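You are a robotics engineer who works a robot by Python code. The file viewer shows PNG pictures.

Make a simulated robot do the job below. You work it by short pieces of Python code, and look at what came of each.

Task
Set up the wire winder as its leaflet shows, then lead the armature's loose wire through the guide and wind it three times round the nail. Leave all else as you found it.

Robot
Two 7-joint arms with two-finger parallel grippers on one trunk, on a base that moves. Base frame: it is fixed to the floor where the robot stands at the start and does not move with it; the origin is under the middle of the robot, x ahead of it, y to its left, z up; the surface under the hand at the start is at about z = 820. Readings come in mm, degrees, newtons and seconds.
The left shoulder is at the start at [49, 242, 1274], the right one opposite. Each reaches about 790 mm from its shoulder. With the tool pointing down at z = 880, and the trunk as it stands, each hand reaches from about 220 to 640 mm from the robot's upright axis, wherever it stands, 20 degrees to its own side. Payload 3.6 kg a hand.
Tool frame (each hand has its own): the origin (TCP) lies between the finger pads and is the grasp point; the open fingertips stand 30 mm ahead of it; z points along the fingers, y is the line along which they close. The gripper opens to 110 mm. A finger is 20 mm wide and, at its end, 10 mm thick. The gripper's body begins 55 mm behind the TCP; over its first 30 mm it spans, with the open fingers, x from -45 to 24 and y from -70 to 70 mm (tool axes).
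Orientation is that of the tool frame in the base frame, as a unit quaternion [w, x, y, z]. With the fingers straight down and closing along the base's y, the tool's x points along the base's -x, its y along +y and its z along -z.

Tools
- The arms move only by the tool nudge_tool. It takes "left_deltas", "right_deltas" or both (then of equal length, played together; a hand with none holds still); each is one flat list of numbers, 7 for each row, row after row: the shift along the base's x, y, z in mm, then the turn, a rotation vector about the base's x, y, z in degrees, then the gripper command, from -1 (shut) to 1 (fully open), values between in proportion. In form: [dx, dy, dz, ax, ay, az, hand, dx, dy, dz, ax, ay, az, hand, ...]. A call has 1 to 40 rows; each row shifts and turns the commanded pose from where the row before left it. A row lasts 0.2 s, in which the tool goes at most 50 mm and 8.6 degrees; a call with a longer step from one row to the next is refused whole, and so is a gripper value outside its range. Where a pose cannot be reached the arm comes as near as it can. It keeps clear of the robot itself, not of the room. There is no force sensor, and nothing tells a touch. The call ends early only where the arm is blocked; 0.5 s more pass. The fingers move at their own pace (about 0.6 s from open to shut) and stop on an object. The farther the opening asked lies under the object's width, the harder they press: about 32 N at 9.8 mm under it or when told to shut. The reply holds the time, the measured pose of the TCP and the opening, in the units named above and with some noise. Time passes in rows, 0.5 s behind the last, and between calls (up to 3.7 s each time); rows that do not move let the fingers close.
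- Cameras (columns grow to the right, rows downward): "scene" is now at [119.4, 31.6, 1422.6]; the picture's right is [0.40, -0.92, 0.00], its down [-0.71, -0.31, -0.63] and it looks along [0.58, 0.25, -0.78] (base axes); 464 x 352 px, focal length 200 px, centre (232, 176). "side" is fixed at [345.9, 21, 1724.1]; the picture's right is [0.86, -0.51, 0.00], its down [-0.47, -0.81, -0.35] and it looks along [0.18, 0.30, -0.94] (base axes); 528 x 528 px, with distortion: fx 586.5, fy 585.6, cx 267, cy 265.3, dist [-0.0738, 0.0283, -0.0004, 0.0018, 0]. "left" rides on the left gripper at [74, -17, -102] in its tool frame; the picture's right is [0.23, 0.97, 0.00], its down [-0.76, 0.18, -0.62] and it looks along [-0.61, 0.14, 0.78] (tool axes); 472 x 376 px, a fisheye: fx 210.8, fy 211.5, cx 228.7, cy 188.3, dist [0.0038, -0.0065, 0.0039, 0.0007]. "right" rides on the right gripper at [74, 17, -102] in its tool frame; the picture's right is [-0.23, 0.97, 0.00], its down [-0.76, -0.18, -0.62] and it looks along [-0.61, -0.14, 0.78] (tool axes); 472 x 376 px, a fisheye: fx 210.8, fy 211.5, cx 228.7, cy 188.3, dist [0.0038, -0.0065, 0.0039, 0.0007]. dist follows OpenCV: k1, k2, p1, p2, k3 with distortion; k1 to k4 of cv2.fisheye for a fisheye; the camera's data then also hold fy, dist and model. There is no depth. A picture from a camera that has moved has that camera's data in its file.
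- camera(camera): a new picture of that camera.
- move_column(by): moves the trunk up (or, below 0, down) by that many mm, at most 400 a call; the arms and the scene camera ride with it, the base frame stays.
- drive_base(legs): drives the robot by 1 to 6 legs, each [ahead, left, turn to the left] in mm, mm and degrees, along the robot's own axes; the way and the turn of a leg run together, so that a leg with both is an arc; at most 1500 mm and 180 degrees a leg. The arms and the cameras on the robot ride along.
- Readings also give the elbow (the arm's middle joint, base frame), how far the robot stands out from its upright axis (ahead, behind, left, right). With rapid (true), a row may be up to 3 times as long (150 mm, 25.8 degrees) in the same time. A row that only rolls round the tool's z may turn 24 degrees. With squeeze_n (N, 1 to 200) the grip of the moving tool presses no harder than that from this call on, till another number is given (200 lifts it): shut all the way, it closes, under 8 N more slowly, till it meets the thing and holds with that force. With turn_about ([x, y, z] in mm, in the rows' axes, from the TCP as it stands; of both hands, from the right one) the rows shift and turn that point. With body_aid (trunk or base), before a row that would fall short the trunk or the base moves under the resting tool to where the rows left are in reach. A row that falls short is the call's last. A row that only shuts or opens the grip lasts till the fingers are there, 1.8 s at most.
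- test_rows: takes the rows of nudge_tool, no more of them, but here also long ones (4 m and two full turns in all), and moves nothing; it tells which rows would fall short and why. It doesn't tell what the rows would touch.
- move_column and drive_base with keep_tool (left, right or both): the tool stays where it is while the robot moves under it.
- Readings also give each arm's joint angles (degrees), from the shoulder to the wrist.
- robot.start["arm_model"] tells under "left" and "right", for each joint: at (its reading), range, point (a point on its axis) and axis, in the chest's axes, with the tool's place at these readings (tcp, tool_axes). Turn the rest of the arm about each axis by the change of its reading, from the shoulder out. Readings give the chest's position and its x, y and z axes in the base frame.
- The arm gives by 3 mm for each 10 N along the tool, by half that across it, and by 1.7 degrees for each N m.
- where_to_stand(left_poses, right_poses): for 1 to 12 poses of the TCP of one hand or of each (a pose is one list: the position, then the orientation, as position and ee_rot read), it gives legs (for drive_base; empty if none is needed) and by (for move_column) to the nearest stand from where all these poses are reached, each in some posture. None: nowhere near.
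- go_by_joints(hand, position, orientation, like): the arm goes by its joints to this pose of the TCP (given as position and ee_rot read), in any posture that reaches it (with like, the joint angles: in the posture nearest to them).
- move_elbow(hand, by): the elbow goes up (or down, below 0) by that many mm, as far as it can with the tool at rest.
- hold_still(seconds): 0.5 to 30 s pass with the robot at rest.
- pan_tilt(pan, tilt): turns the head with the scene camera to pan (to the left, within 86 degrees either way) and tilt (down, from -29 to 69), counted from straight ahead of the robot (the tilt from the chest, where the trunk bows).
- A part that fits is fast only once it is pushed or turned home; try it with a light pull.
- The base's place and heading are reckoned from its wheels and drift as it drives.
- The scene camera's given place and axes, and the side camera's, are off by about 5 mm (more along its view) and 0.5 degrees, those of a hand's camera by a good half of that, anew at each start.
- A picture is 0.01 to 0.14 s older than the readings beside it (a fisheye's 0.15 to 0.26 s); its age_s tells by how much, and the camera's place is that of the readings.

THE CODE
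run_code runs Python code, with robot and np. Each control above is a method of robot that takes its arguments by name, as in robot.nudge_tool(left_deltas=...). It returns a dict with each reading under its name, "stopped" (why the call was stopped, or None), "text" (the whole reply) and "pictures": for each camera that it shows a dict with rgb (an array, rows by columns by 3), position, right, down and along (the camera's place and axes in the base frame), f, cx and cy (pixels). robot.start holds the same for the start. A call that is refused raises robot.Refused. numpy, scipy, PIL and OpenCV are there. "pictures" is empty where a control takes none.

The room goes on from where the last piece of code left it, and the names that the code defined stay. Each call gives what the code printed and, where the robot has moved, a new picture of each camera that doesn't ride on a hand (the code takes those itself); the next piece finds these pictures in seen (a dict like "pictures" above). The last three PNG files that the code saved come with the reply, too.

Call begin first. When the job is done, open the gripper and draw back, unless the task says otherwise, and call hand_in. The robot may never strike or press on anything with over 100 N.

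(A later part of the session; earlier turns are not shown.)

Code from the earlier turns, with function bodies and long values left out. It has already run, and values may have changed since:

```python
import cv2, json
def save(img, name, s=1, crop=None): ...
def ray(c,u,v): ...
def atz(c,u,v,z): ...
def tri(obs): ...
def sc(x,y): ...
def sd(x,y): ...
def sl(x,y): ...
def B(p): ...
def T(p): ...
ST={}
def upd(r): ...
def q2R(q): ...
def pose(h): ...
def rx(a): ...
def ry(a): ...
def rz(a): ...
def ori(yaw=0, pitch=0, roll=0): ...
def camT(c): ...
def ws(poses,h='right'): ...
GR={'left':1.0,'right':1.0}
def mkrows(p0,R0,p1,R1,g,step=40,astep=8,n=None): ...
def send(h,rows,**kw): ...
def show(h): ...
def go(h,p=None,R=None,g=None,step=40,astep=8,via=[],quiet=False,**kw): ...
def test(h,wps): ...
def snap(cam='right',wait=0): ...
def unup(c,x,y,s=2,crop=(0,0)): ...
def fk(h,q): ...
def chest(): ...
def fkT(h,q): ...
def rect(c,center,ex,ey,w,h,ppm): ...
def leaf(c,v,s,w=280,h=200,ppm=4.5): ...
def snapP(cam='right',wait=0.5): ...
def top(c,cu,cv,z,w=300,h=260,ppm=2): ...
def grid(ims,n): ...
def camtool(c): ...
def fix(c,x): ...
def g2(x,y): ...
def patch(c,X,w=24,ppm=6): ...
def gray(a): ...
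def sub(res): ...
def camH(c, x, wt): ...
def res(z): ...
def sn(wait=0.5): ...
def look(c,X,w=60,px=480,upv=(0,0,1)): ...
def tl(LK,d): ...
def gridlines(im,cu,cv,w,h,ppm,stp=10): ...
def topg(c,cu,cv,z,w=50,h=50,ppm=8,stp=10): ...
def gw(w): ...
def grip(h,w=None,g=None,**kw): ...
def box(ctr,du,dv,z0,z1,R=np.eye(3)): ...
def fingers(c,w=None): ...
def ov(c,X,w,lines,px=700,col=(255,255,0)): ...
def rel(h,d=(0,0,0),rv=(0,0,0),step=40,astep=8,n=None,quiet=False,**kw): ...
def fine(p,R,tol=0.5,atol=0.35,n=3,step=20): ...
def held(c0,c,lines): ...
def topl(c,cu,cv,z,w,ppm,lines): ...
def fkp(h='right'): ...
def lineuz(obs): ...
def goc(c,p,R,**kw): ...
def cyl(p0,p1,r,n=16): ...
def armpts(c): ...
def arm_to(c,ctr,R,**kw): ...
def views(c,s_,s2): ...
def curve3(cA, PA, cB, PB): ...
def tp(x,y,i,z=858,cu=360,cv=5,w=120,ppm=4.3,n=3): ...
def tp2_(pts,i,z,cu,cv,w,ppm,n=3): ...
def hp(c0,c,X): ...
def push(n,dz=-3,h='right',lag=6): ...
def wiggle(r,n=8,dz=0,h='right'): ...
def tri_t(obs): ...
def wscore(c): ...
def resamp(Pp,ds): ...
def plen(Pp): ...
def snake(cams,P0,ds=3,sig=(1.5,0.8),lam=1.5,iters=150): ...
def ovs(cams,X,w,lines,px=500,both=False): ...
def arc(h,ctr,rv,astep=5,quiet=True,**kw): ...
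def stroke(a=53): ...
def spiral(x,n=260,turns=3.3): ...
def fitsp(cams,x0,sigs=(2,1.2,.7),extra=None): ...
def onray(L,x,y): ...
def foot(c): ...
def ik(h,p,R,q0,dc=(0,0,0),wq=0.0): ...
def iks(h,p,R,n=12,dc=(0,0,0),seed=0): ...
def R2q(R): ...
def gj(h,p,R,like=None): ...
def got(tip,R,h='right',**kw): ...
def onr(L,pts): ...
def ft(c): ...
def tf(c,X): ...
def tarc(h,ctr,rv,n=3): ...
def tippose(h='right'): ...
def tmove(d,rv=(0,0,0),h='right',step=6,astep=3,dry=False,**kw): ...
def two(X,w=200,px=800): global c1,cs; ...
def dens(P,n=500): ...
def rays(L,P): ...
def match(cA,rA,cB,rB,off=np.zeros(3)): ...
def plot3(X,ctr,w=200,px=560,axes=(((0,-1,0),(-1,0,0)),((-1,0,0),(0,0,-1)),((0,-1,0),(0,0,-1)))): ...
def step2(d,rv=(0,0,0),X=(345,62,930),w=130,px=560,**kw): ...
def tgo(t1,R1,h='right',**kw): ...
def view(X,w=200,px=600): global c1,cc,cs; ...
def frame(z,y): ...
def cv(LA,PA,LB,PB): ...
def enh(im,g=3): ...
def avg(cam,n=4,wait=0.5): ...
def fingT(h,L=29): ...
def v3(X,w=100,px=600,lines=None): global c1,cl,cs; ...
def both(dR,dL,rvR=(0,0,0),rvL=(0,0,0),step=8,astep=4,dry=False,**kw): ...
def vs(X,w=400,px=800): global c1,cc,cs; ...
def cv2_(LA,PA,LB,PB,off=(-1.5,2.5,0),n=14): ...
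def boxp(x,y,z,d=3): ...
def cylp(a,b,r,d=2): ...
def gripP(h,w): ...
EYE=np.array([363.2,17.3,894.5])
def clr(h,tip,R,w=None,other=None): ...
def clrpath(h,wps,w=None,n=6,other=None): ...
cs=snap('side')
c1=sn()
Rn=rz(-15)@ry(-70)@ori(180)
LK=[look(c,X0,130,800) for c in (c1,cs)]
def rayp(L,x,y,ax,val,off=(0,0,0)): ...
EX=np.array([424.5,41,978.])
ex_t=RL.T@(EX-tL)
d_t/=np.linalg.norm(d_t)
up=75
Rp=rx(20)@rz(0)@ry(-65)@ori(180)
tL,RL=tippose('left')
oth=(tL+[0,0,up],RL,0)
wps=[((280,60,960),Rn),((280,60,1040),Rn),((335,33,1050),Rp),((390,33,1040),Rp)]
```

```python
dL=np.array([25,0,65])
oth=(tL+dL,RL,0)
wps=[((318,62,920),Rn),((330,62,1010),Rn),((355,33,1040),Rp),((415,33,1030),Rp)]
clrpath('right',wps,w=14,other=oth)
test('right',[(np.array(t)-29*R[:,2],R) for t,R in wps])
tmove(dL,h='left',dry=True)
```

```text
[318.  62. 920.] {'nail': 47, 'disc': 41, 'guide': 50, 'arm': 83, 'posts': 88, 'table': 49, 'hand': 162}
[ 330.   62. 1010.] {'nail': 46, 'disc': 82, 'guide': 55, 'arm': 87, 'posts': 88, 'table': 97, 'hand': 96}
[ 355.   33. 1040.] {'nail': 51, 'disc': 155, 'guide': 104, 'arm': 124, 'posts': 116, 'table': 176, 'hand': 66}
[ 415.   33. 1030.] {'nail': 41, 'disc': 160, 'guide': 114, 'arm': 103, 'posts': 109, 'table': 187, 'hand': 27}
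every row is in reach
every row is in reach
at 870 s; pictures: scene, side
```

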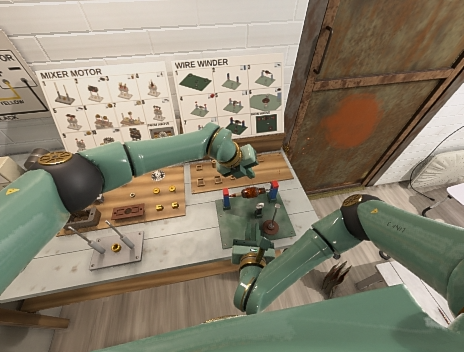

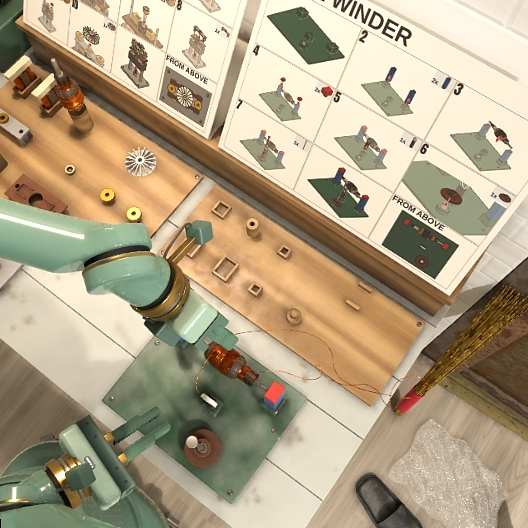

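```python
tmove(dL,h='left',step=8)
for t,R in wps[:3]:
    r=tgo(t,R,step=12,astep=4)
    if r.get('stopped'): print(r['stopped']); break
grip('right',40)
two((415,33,1030),130,800)
```

```text
left p [ 459.23   46.36 1054.4 ] yaw,pitch,roll [176.46 -11.04  30.92] w 0.0 j [84.2, -2.7, -94.5, 57.6, -101.2, 58.9, 34.5]
tip [ 463.07   31.19 1029.98]
right p [292.31  68.02 930.1 ] yaw,pitch,roll [166.28 -70.06   1.12] w 14.1 j [54.2, 20.1, -118.3, 109.8, 40.0, -147.7, 1.2]
tip [318.65  61.01 920.21]
right p [ 302.38   69.51 1019.2 ] yaw,pitch,roll [164.71 -70.    -0.14] w 14.1 j [50.5, 26.0, -100.8, 124.7, 41.0, -155.9, -12.5]
tip [ 328.69   62.39 1009.28]
right p [ 329.73   29.41 1051.7 ] yaw,pitch,roll [143.11 -58.2  -41.39] w 14.1 j [82.8, 43.8, -125.9, 137.5, 16.6, -103.7, -13.9]
tip [ 356.03   33.65 1040.23]
width 40.1
at 878 s; pictures: scene, side, b.png
```

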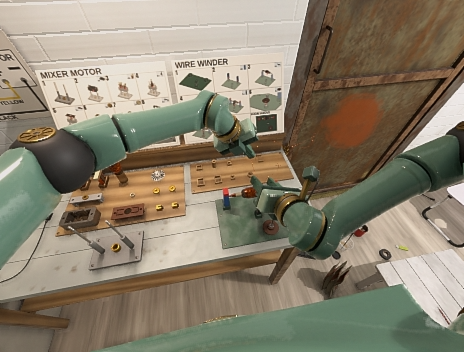

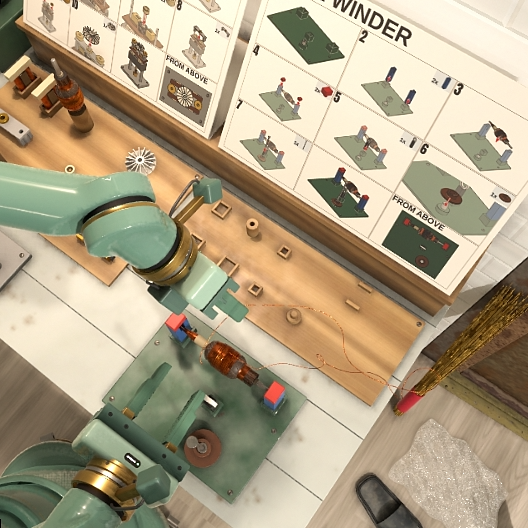

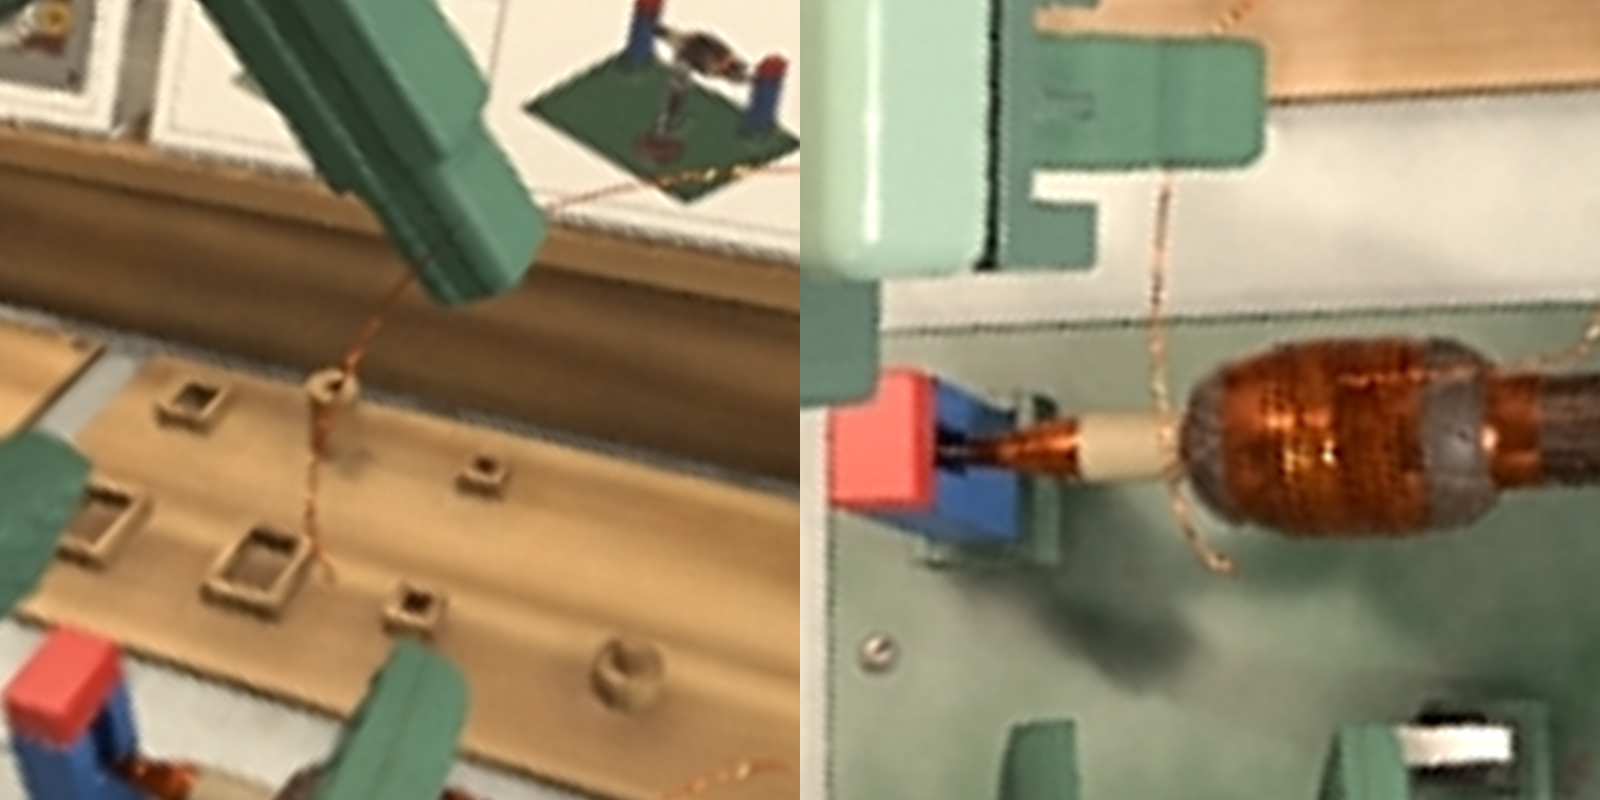

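```python
X0=(415,33,1030)
LK=[look(c,X0,130,800) for c in (c1,cs)]
tl(LK,{'tip':[(0,333,582),(1,433,574)]})
W=cv2_(LK[0],[(415,277),(380,318),(350,360),(325,420),(312,470),(311,520),(320,555),(333,582)],LK[1],[(366,170),(360,250),(357,330),(360,400),(372,470),(390,525),(412,560),(436,576)],n=12)
print(W)
print(fingT('left')[0])
```

```text
tip [ 387.51   32.01 1014.23] [array([ 1.3, -0.7]), array([-1. , -0.4])]
[[ 441.91   40.34 1036.46]
 [ 433.54   40.9  1036.36]
 [ 424.68   41.05 1036.86]
 [ 382.4    23.73 1066.65]
 [ 415.79   40.65 1037.61]
 [ 384.93   27.33 1060.49]
 [ 406.53   39.27 1038.84]
 [ 389.37   31.54 1052.25]
 [ 404.91   45.15 1007.24]
 [ 396.11   40.77 1016.21]
 [ 425.05   53.79  979.21]
 [ 388.27   35.8  1018.44]
 [ 443.59   59.92  951.87]
 [ 385.99   32.7  1015.77]]
[[ 468.75   45.87 1055.91]
 [ 472.59   30.7  1031.5 ]
 [ 452.99   31.91 1027.67]
 [ 449.16   47.08 1052.09]]
at 878 s; pictures: none, as the robot has not moved
```

```python
EX=np.array([450.5,40.5,1041.]); d=np.array([-0.98,0.02,-0.19]); d/=np.linalg.norm(d)
TP=np.array([387,32,1014.5]); o=TP-EX; o-=d*(o@d); print(o,np.linalg.norm(o)); y=o/np.linalg.norm(o)
s=np.cross(y,-d); s*=np.sign(s[1]); print(s)
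for a in (35,45,55):
    z=-d*np.cos(np.radians(a))+s*np.sin(np.radians(a)); Rf=frame(z,y)
    P=EX+55*d+7*y; tip=P+13*z
    print(a,z,Rf[:,0]); wps=[(tip-50*z,Rf),(tip,Rf)]
    clrpath('right',wps,w=44); test('right',[(np.array(t)-29*R[:,2],R) for t,R in wps])
```

```text
[  2.46  -9.85 -13.71] 17.059079335712244
[ 0.13  0.82 -0.56]
35 [ 0.88  0.45 -0.17] [ 0.46 -0.68  0.57]
[ 365.   21. 1031.] {'nail': 22, 'disc': 118, 'guide': 92, 'arm': 101, 'posts': 99, 'table': 144, 'hand': 58}
[ 409.   43. 1023.] {'nail': 4, 'disc': 109, 'guide': 70, 'arm': 80, 'posts': 84, 'table': 136, 'hand': 37}
every row is in reach
45 [ 0.78  0.56 -0.26] [ 0.6  -0.59  0.53]
[ 369.   17. 1035.] {'nail': 37, 'disc': 134, 'guide': 97, 'arm': 104, 'posts': 99, 'table': 157, 'hand': 56}
[ 408.   45. 1021.] {'nail': 19, 'disc': 118, 'guide': 80, 'arm': 79, 'posts': 84, 'table': 144, 'hand': 37}
every row is in reach
55 [ 0.67  0.66 -0.35] [ 0.73 -0.48  0.48]
[ 373.   13. 1038.] {'nail': 48, 'disc': 149, 'guide': 101, 'arm': 106, 'posts': 99, 'table': 169, 'hand': 53}
[ 406.   46. 1020.] {'nail': 31, 'disc': 128, 'guide': 87, 'arm': 79, 'posts': 84, 'table': 152, 'hand': 38}
every row is in reach
at 878 s; pictures: scene, side
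```

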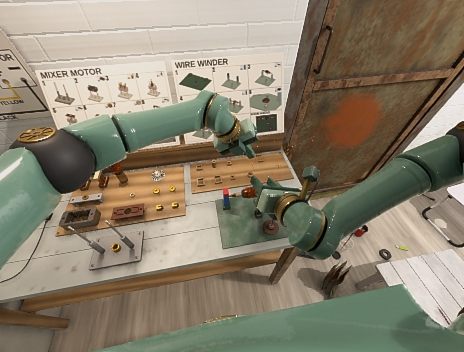

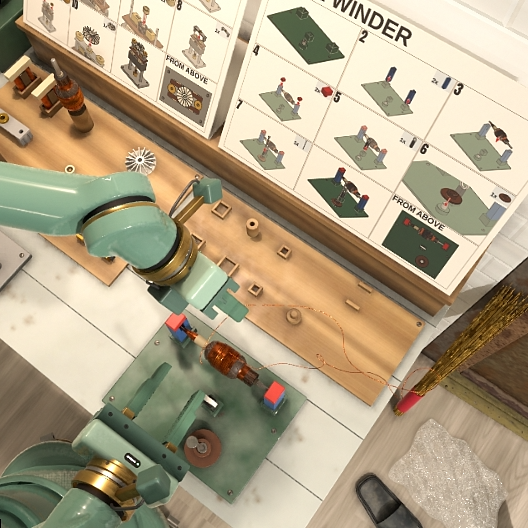

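```python
a=52
z=-d*np.cos(np.radians(a))+s*np.sin(np.radians(a)); Rf=frame(z,y)
P=EX+56*d+7*y; tipF=P+13*z
tgo(tipF-52*z,Rf,step=8,astep=4)
c1b=c1; LKb=LK
two((415,33,1030),130,800)
```

```text
right p [ 348.94   -5.3  1045.8 ] yaw,pitch,roll [143.09 -29.58 -68.02] w 40.1 j [77.2, 68.6, -116.3, 124.9, -43.2, -27.9, 4.0]
tip [ 369.37   12.99 1036.36]
at 881 s; pictures: scene, side, b.png
```

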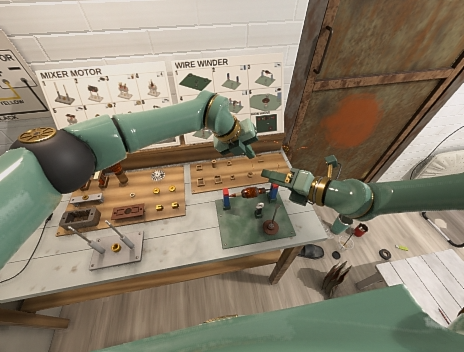

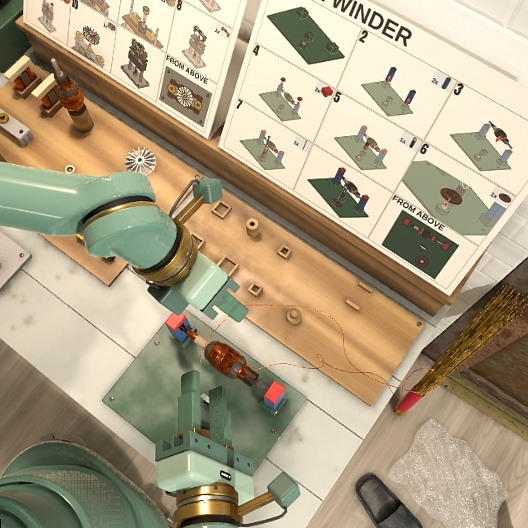

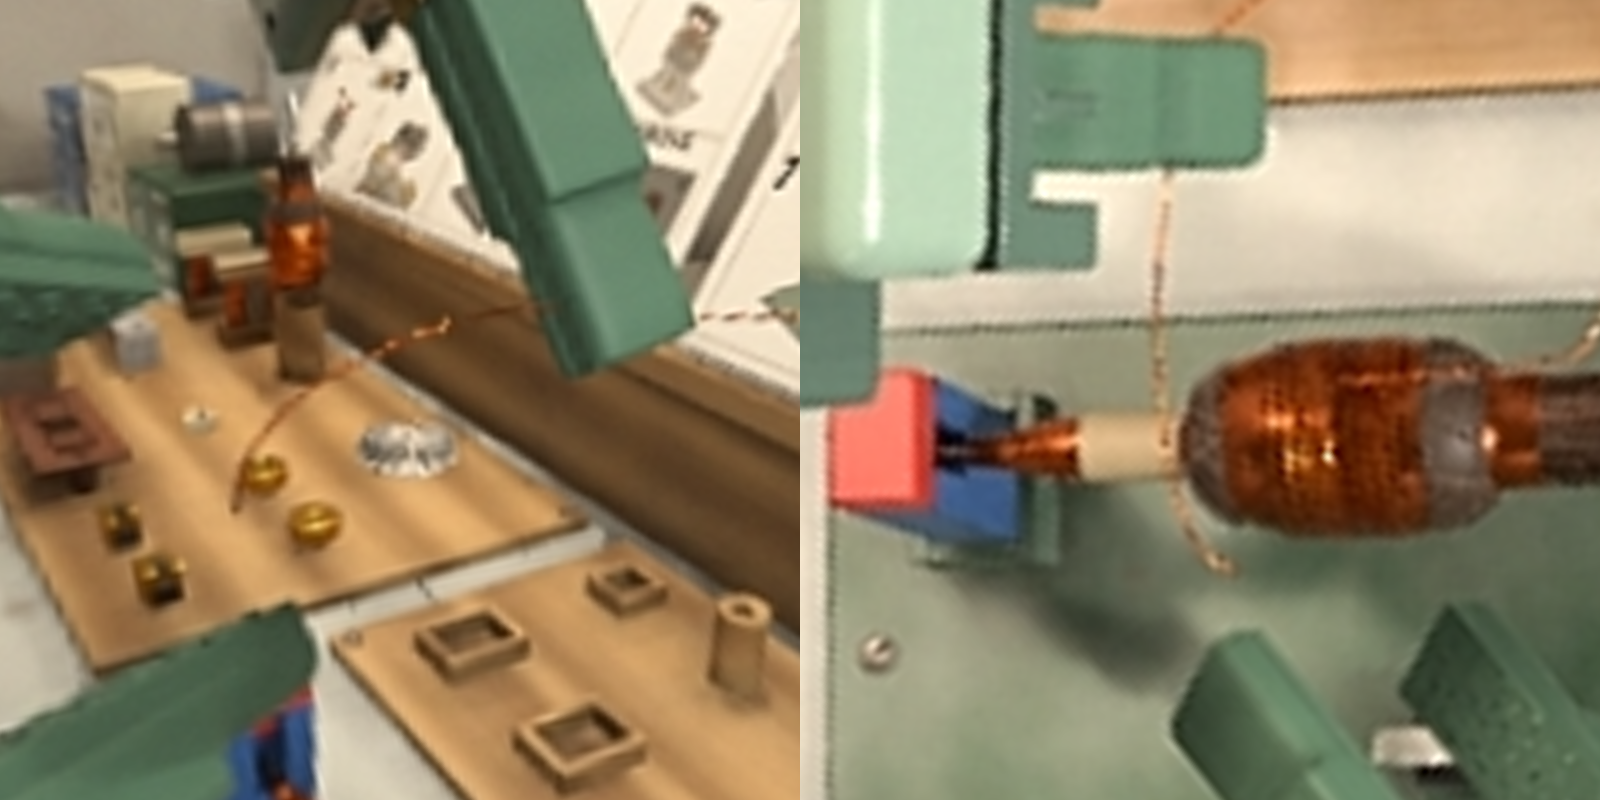

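```python
LK=[look(c,X0,130,800) for c in (c1,cs)]
tl(LK+LKb,{'tip':[(0,235,513),(2,333,582)],'tip3':[(0,235,513),(2,333,582),(1,433,574)],'exit':[(0,553,303),(2,432,258)]})
W=cv2_(LK[0],[(545,304),(490,312),(445,325),(385,348),(330,378),(280,412),(250,450),(235,513)],LK[1],[(366,150),(360,250),(357,330),(360,400),(372,470),(390,525),(412,560),(436,576)],n=12)
print(W)
W2=cv2_(LK[0],[(545,304),(490,312),(445,325),(385,348),(330,378),(280,412),(250,450),(235,513)],LKb[0],[(432,258),(415,277),(380,318),(350,360),(325,420),(312,470),(311,520),(320,555),(333,582)],off=(0,0,0),n=12)
print(W2)
print((W2-tipF)@Rf)
```

```text
tip [ 385.12   32.23 1017.19] [array([0.3, 0.3]), array([-0.2, -0.3])]
tip3 [ 386.05   31.56 1016.95] [array([ 0.8, -1. ]), array([ 0.5, -1.3]), array([-1.7,  0.3])]
exit [ 449.33   39.45 1037.95] [array([1. , 0.9]), array([-0.6, -1.1])]
[[ 448.26   39.35 1039.12]
 [ 440.69   39.74 1039.48]
 [ 433.68   40.28 1038.96]
 [ 426.93   40.76 1038.  ]
 [ 420.33   41.03 1036.81]
 [ 413.98   41.01 1035.25]
 [ 407.77   40.58 1033.42]
 [ 401.54   39.61 1031.68]
 [ 395.72   38.24 1029.56]
 [ 390.86   36.56 1026.39]
 [ 387.09   34.05 1022.55]]
[[ 439.42   37.95 1040.2 ]
 [ 432.75   38.89 1039.52]
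 [ 426.5    40.06 1038.28]
 [ 420.43   41.19 1036.74]
 [ 414.45   41.9  1034.87]
 [ 408.36   41.75 1032.9 ]
 [ 402.2    41.02 1031.05]
 [ 396.53   40.13 1028.67]
 [ 391.71   38.7  1025.33]
 [ 387.92   36.24 1021.4 ]
 [ 385.58   32.9  1017.05]]
[[ 37.34  -6.48  12.33]
 [ 31.88  -7.44   8.46]
 [ 26.3   -8.02   5.2 ]
 [ 20.73  -8.31   2.15]
 [ 15.27  -8.07  -1.  ]
 [ 10.13  -7.28  -4.74]
 [  5.29  -6.26  -8.92]
 [  0.63  -4.65 -12.69]
 [ -3.64  -1.84 -15.9 ]
 [ -6.96   2.2  -18.83]
 [ -9.02   7.29 -21.16]]
at 881 s; pictures: none, as the robot has not moved
```

```python
tgo(tipF-1.5*Rf[:,0],Rf,step=6)
ims=[look(sn(),(405,38,1028),80,600)[0]]
GR['right']=gw(14); r=send('right',[[0,0,0,0,0,0,float(GR['right'])]]*2)
ims.append(look(sn(),(405,38,1028),80,600)[0])
GR['right']=-1; tmove(-7*Rf[:,1],step=2.5); grip('right',g=-1,squeeze_n=200)
ims.append(look(sn(),(405,38,1028),80,600)[0])
save(np.hstack(ims),'a.png')
two((415,33,1030),130,800)
```

```text
right p [ 385.39   28.05 1029.9 ] yaw,pitch,roll [143.63 -29.8  -68.07] w 40.1 j [75.8, 58.5, -114.1, 116.9, -39.0, -29.6, 4.0]
tip [ 405.68   46.51 1020.5 ]
right p [ 384.01   30.69 1035.1 ] yaw,pitch,roll [143.91 -29.67 -67.91] w 0.2 j [77.1, 58.3, -114.8, 118.1, -36.3, -30.2, 2.4]
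tip [ 404.2    49.23 1025.62]
width 0.2
at 892 s; pictures: scene, side, a.png, b.png
```

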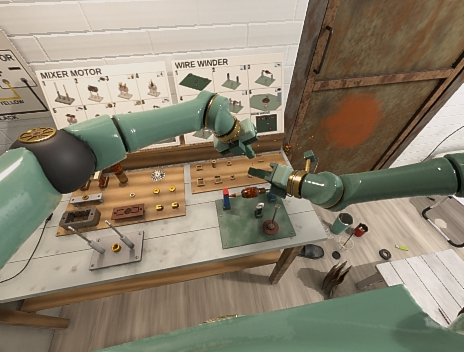

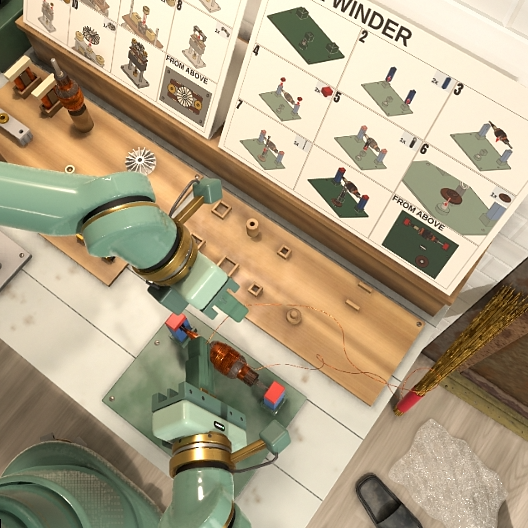

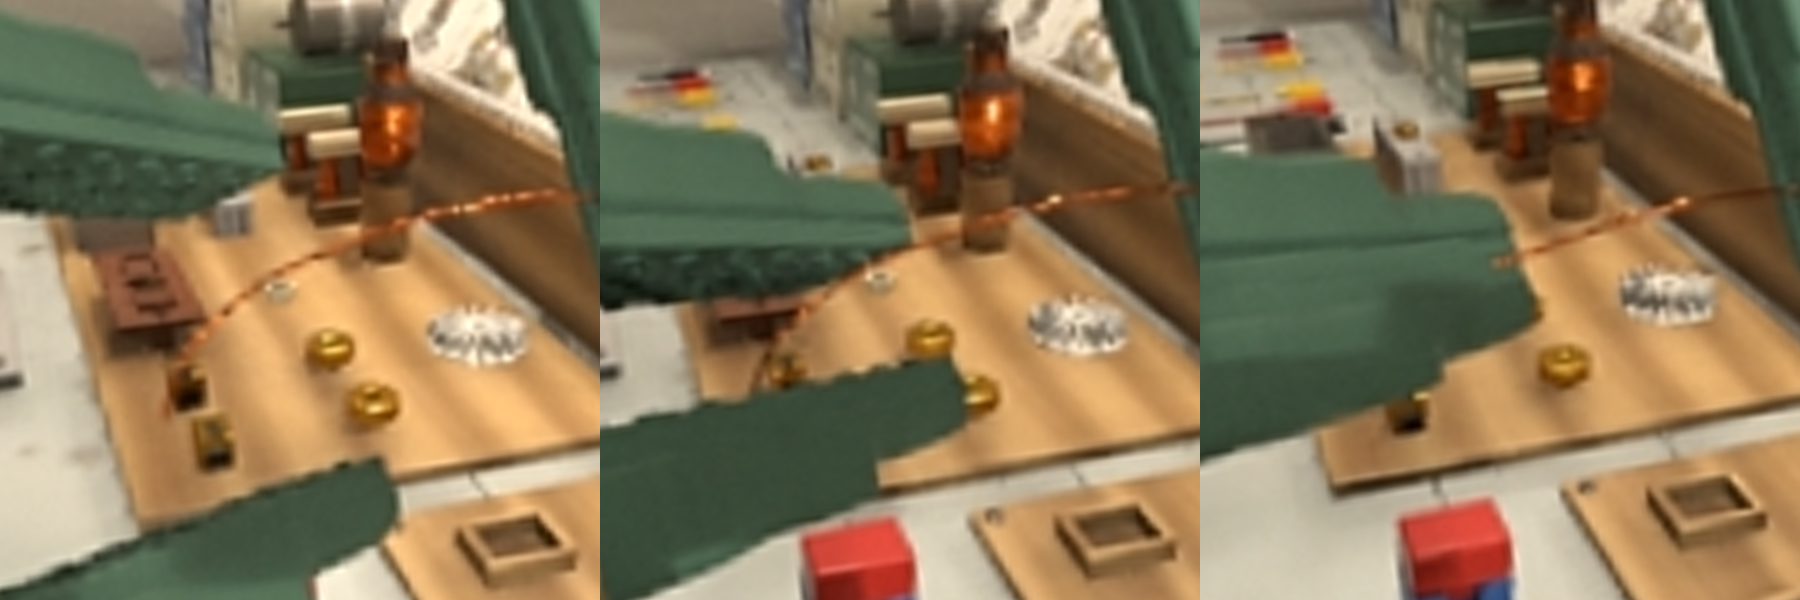

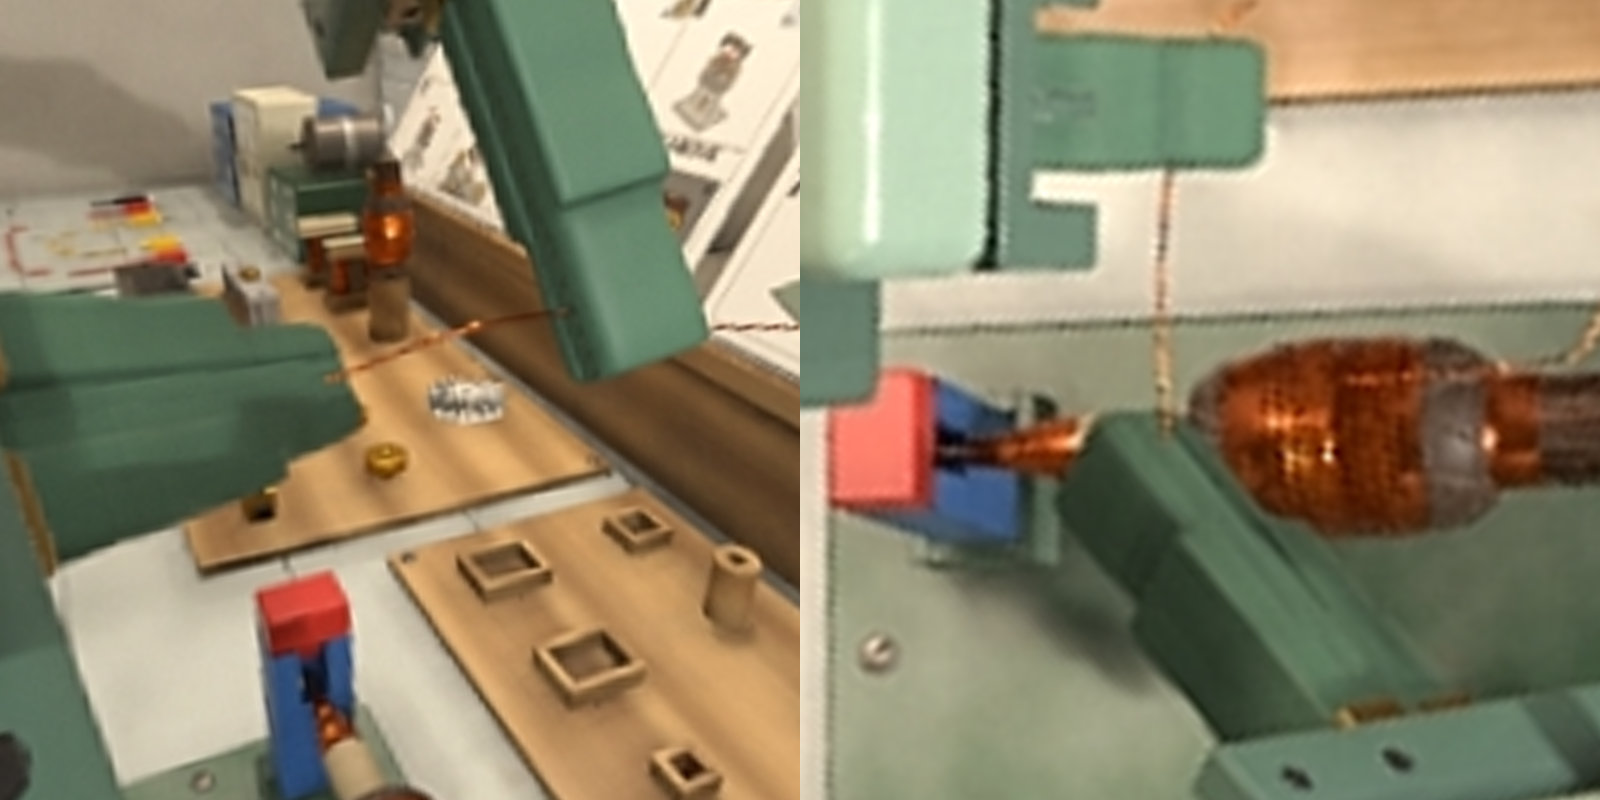

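```python
ims=[]
tmove((-3.5,0,2.5),step=1.5); ims.append(look(sn(),(435,38,1035),70,600)[0])
tmove((3,0,0.4),step=1.5)
grip('left',4.5); ims.append(look(sn(),(435,38,1035),70,600)[0])
ims.append(look(snap('side'),(445,38,1035),90,600)[0])
save(np.hstack(ims),'a.png')
```

```text
right p [ 382.96   33.09 1037.4 ] yaw,pitch,roll [143.63 -29.8  -68.07] w 0.2 j [77.5, 58.6, -115.0, 118.8, -35.4, -30.8, 1.7]
tip [ 403.25   51.56 1028.  ]
right p [ 383.04   31.75 1038.5 ] yaw,pitch,roll [143.66 -29.79 -67.99] w 0.2 j [78.9, 58.2, -116.8, 118.6, -36.4, -31.2, 3.6]
tip [ 403.32   50.21 1029.07]
width 4.2
at 895 s; pictures: scene, side, a.png
```

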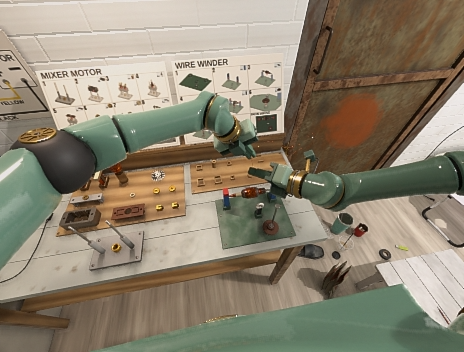

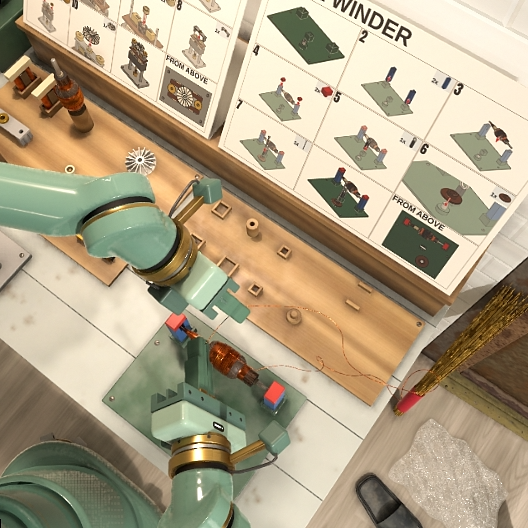

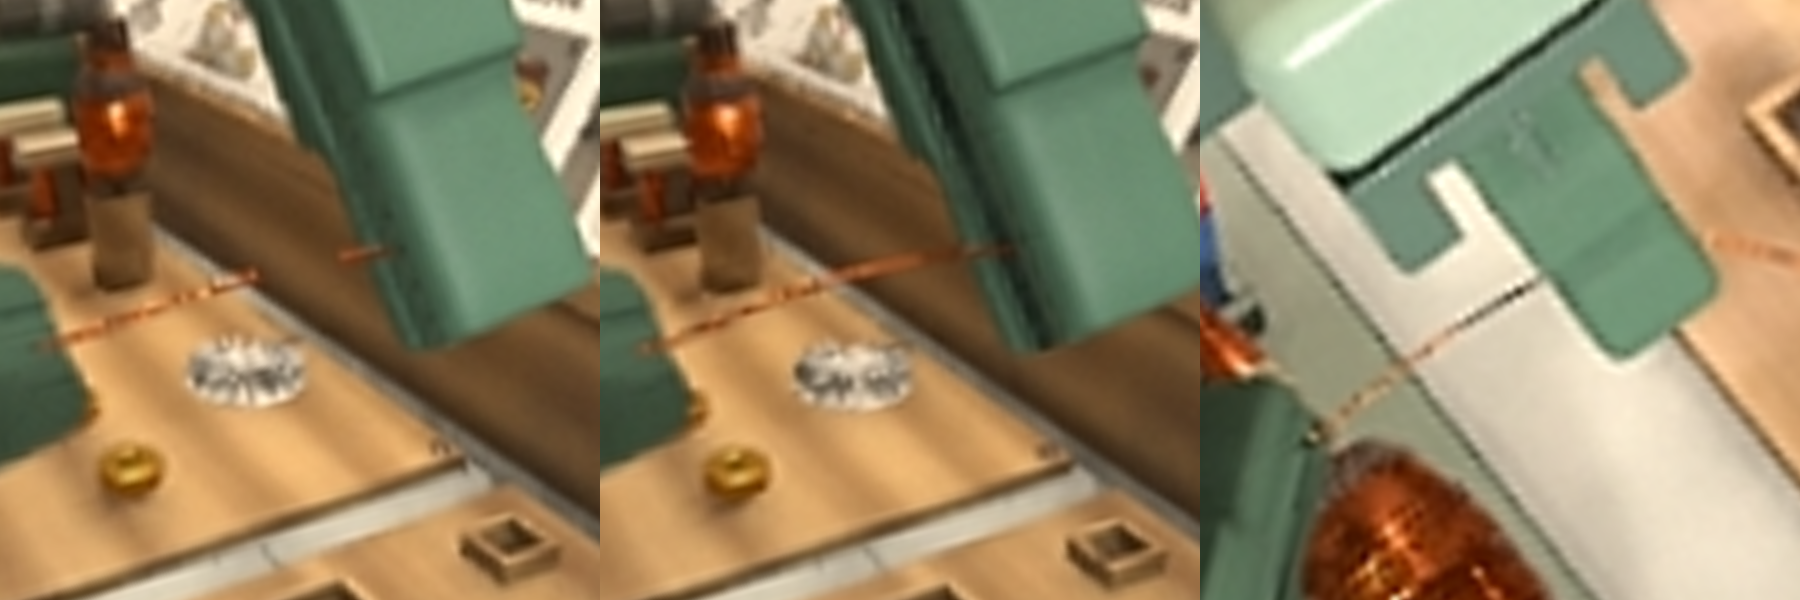

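```python
def inpad(L,x,y,h,off=(0,0,0)):
    t,R=tippose(h); c=L[1](0,0)[0]; p=onray(L,x,y); d=p-c['position']; o=c['position']+np.array(off)
    k=((t-o)@R[:,1])/(d@R[:,1]); return (o+k*d-t)@R
c1=sn(); cs=snap('side')
LK=[look(c1,(455,38,1035),70,800),look(cs,(455,38,1035),70,800,upv=(0.9,0.1,0.1))]
ims=[np.ascontiguousarray(l[0]) for l in LK]
t,R=tippose('left')
for l,im in zip(LK,ims):
    P=t+np.array([[10,0,-29],[10,0,0],[-10,0,0],[-10,0,-29]])@R.T
    cv2.polylines(im,[np.round(l[2](P)).astype(np.int32)],False,(0,255,255),1)
save(np.hstack(ims),'b.png')
```

```text
at 896 s; pictures: scene, side, b.png
```

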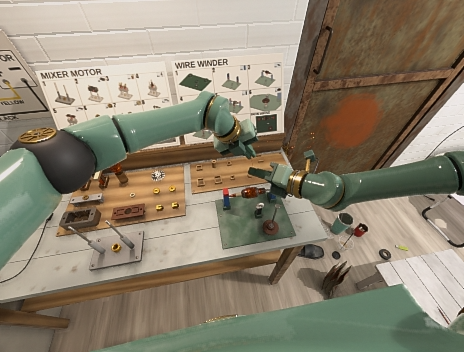

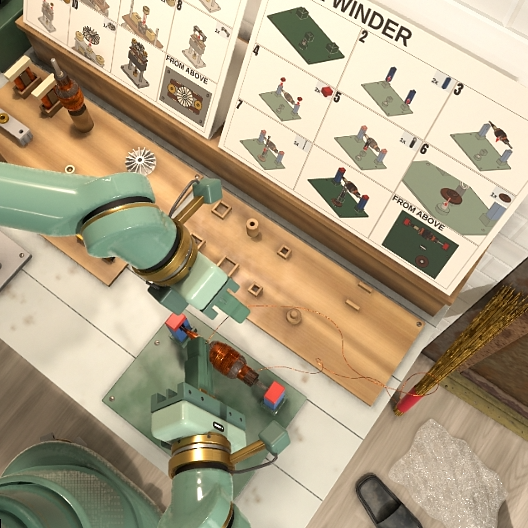

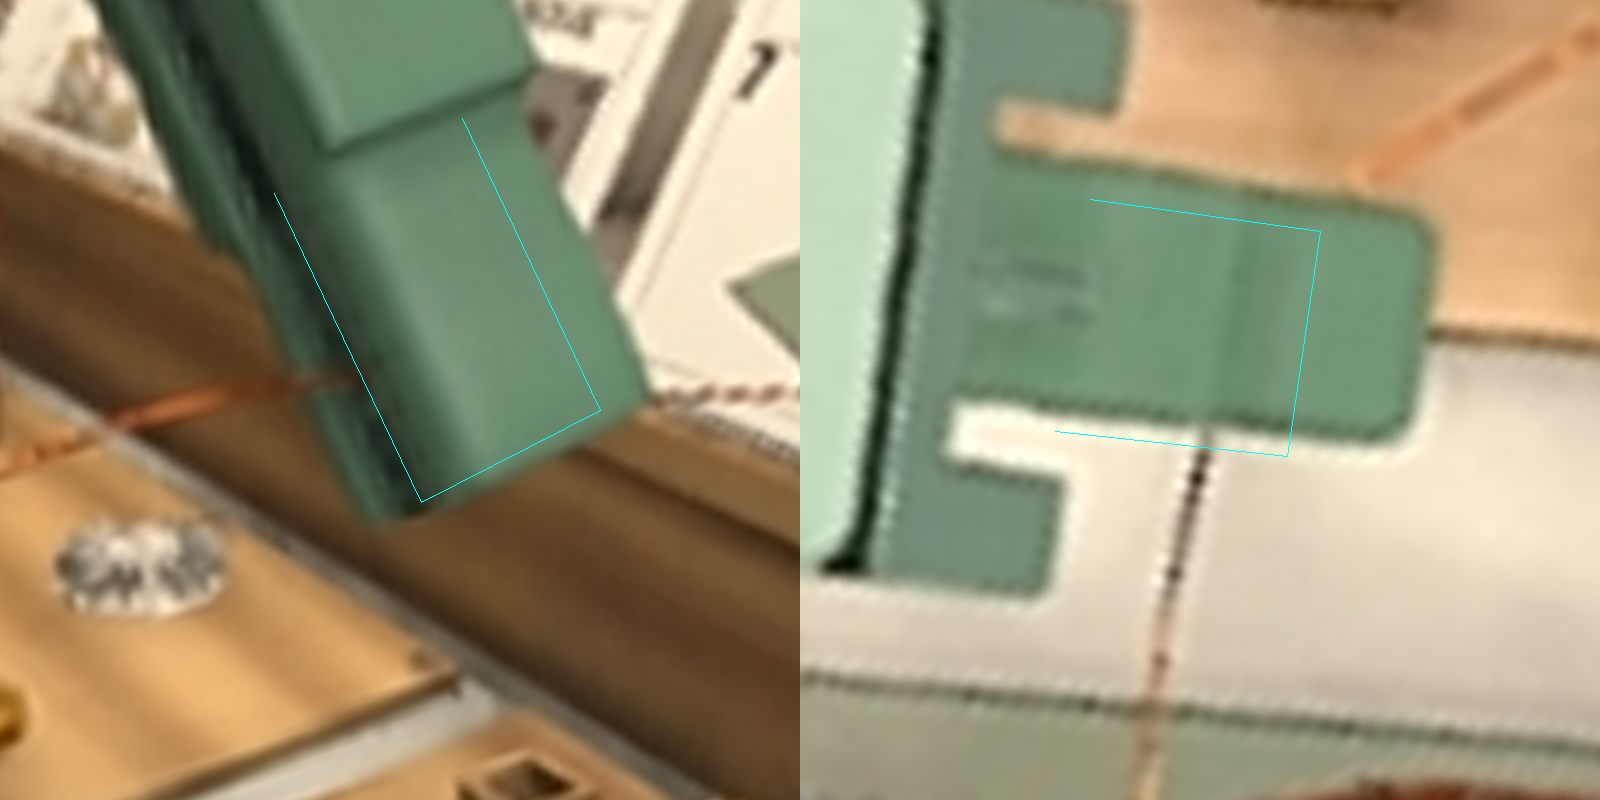

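```python
t,R=tippose('left'); print(t)
goal=t-6.5*R[:,2]-6*R[:,0]
tgo(goal,R,h='left',step=3)
e=goal-tippose('left')[0]; print(e)
if np.linalg.norm(e)>1: tmove(e,h='left')
ims=[look(sn(),(440,38,1035),70,600)[0]]
save(np.hstack(ims+[look(snap('side'),(450,38,1035),70,600,upv=(0.9,0.1,0.1))[0]]),'a.png')
```

```text
[ 461.63   30.36 1030.62]
left p [ 452.07   49.71 1058.4 ] yaw,pitch,roll [176.47 -11.52  30.9 ] w 4.2 j [84.8, -0.8, -95.0, 61.9, -102.6, 58.1, 37.7]
tip [ 456.12   34.54 1034.02]
[-1.26 -0.41  0.87]
left p [ 450.7    50.07 1058.5 ] yaw,pitch,roll [176.55 -11.38  30.88] w 4.2 j [84.9, -0.5, -95.1, 62.5, -102.7, 58.1, 38.2]
tip [ 454.71   34.91 1034.1 ]
at 898 s; pictures: scene, side, a.png
```

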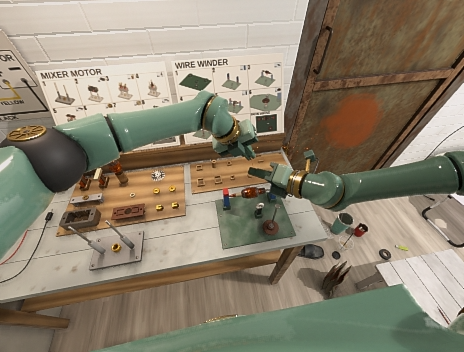

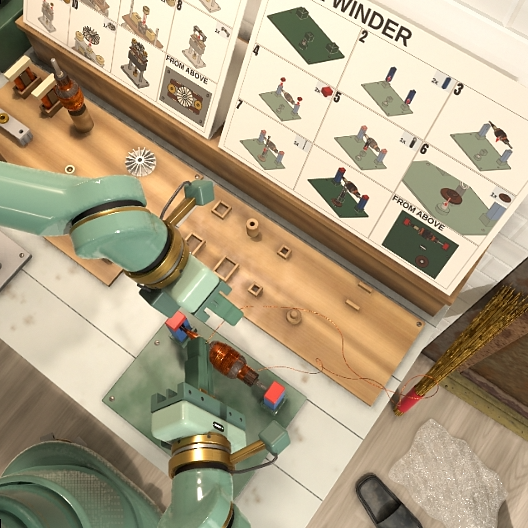

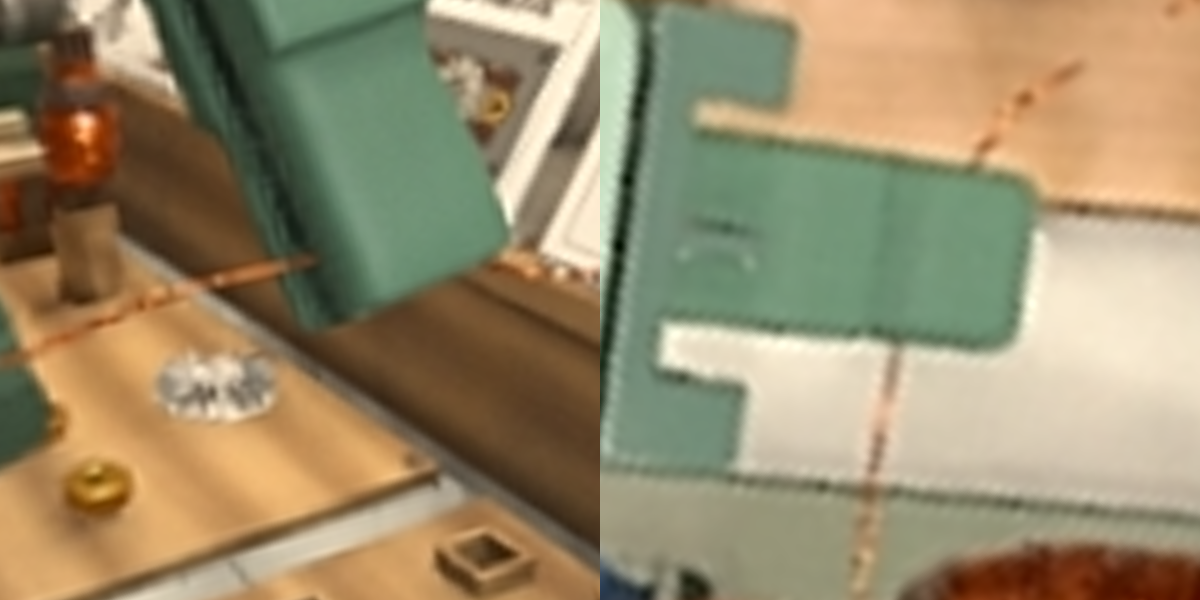

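```python
grip('left',g=-1,squeeze_n=200); upd(robot.hold_still(seconds=0.6))
ims=[look(sn(),(425,38,1035),90,600)[0]]
tmove((-3,0,-0.3),step=1.5); tmove((2.5,0,0.3),step=1.5)
grip('right',16); ims.append(look(sn(),(425,38,1035),90,600)[0])
t,R=tippose('right'); tmove(-48*R[:,2],step=6)
ims.append(look(sn(),(425,38,1035),90,600)[0])
save(np.hstack(ims),'a.png')
two((415,33,1030),130,800)
```

```text
width 0.1
right p [ 381.51   31.2  1036.4 ] yaw,pitch,roll [143.56 -29.89 -68.1 ] w 0.2 j [78.6, 58.1, -116.7, 118.7, -36.4, -31.4, 3.6]
tip [ 401.83   49.65 1027.02]
right p [ 383.42   32.13 1039.  ] yaw,pitch,roll [143.58 -29.75 -67.91] w 0.2 j [78.8, 58.1, -116.6, 118.5, -36.4, -31.0, 3.6]
tip [ 403.73   50.54 1029.53]
width 15.9
right p [ 348.36    2.33 1054.6 ] yaw,pitch,roll [143.74 -29.7  -67.96] w 15.9 j [79.3, 67.7, -117.4, 125.9, -39.8, -28.3, 1.8]
tip [ 368.61   20.81 1045.15]
at 906 s; pictures: scene, side, a.png, b.png
```

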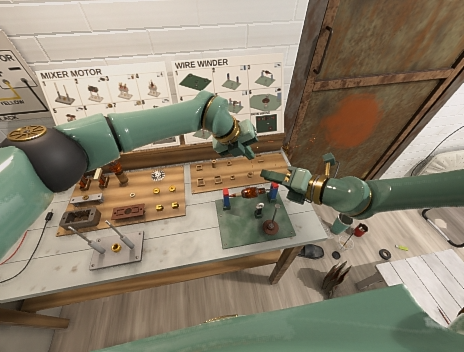

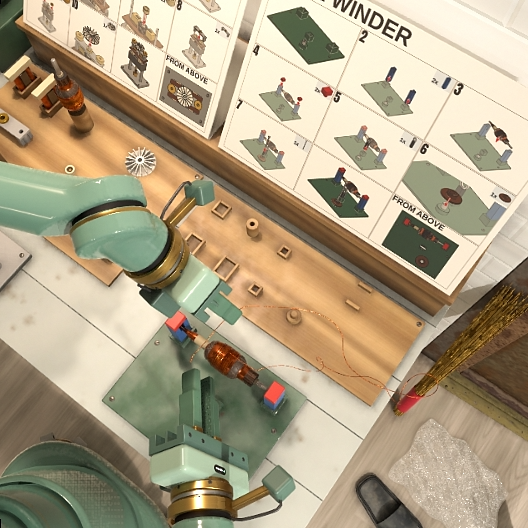

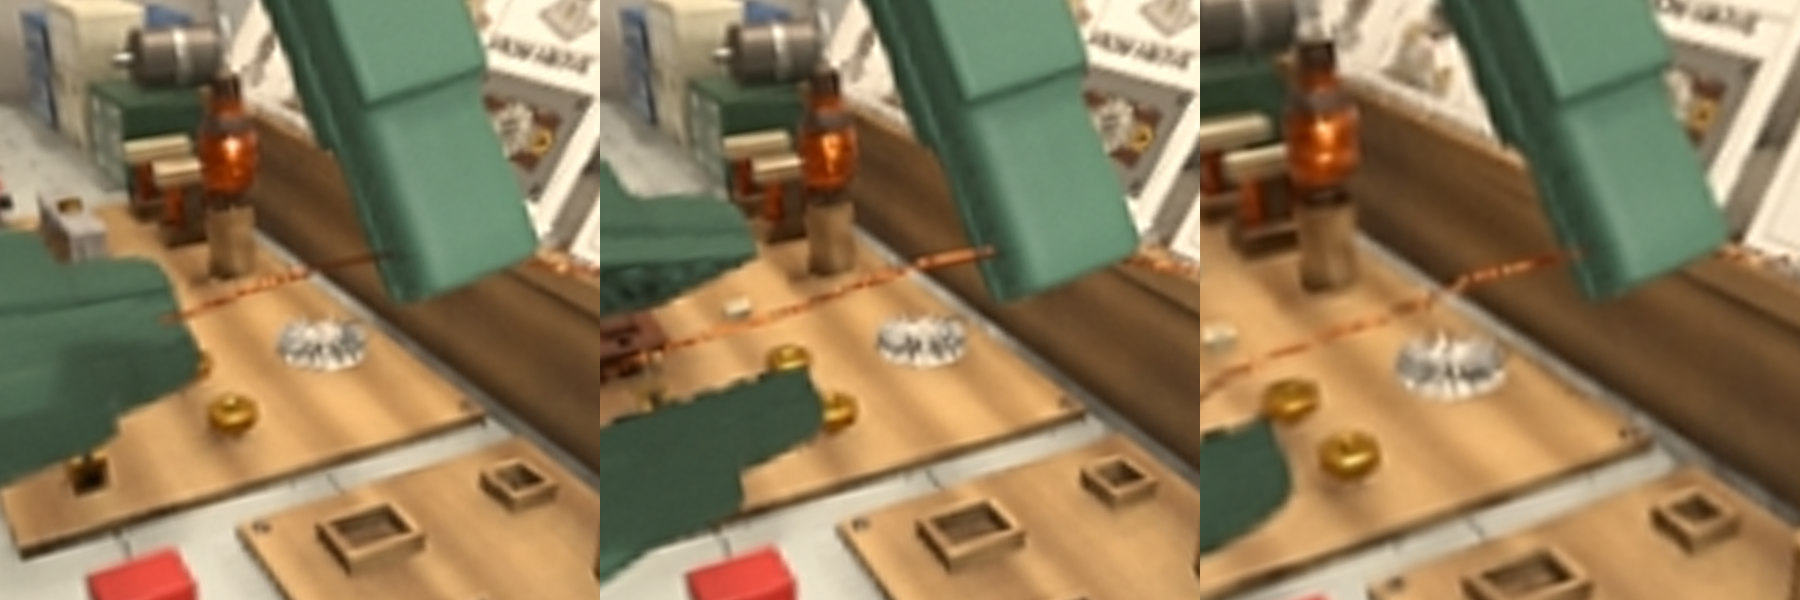

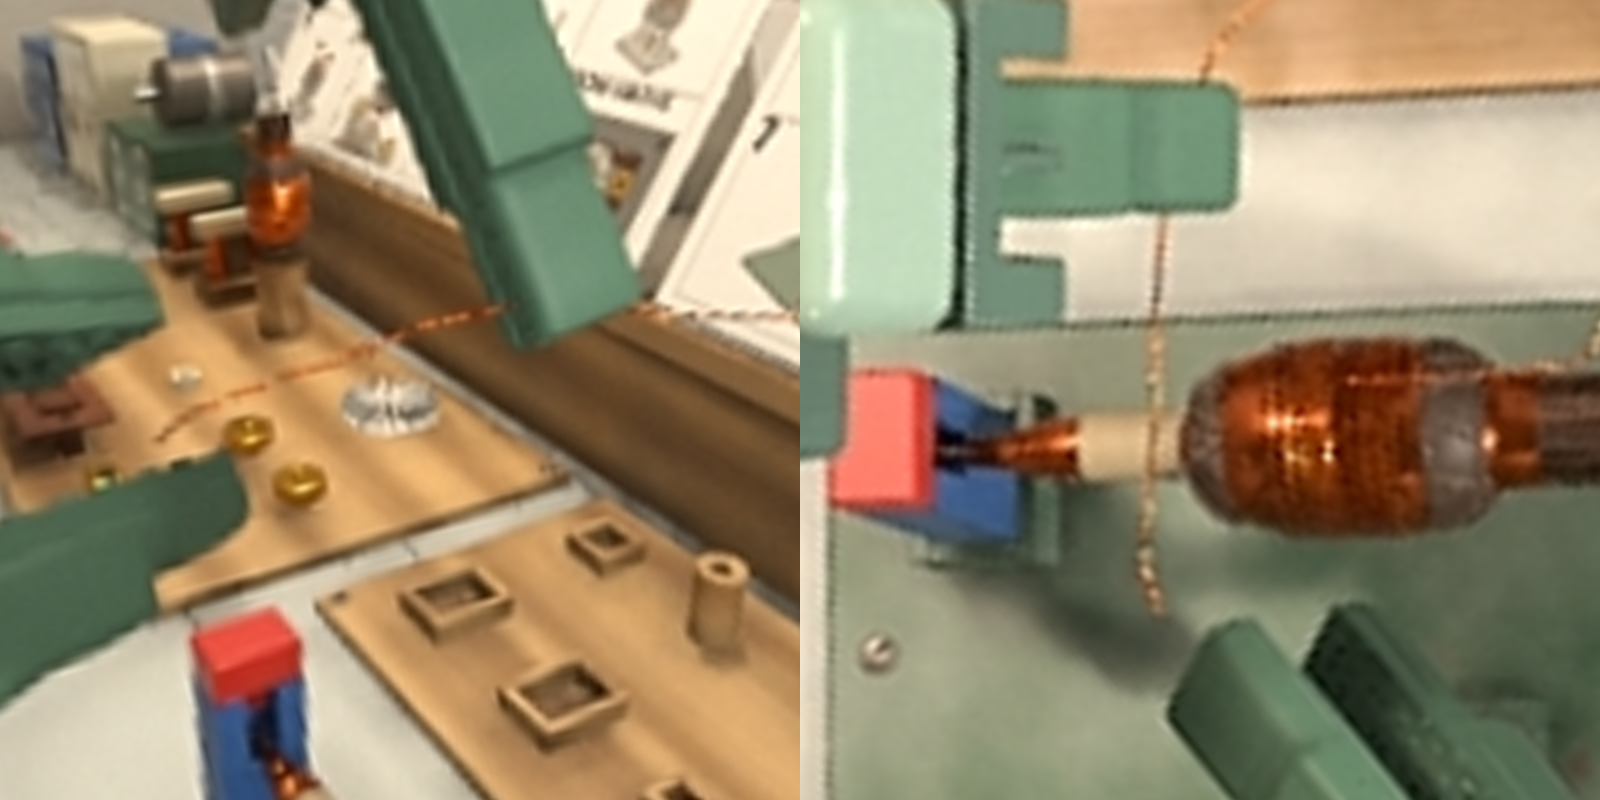

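```python
LK=[look(c,X0,130,800) for c in (c1,cs)]
o=tl(LK,{'tip':[(0,158,440),(1,360,615)],'knee':[(0,195,408),(1,346,565)],'exit':[(0,512,308),(1,364,215)]})
W=cv2_(LK[0],[(505,309),(430,322),(370,347),(300,372),(240,393),(195,408),(158,440)],LK[1],[(365,190),(358,300),(355,400),(350,500),(346,565),(362,620)],n=9); print(W)
tL,RL=tippose('left'); print((W-tL)@RL)
```

```text
tip [ 378.4    40.17 1029.41] [array([ 0.2, -2.1]), array([-1.2,  0.9])]
knee [ 385.89   42.1  1032.17] [array([ 0.3, -2.6]), array([-1.6,  1. ])]
exit [ 442.74   38.02 1038.69] [array([ 0.5, -1.7]), array([-1.3,  0.4])]
[[ 440.56   39.93 1038.36]
 [ 430.85   40.24 1039.38]
 [ 422.41   40.82 1038.16]
 [ 414.41   41.45 1036.32]
 [ 406.43   41.98 1035.03]
 [ 398.76   42.71 1033.74]
 [ 391.37   43.73 1032.4 ]
 [ 383.8    43.68 1031.65]]
[[-14.47  -1.67  -7.88]
 [-23.78   0.07 -10.24]
 [-32.32   0.25 -10.68]
 [-40.54   0.01 -10.57]
 [-48.64   0.13 -10.85]
 [-56.44   0.02 -11.21]
 [-64.    -0.38 -11.64]
 [-71.56   0.43 -12.02]]
at 906 s; pictures: none, as the robot has not moved
```

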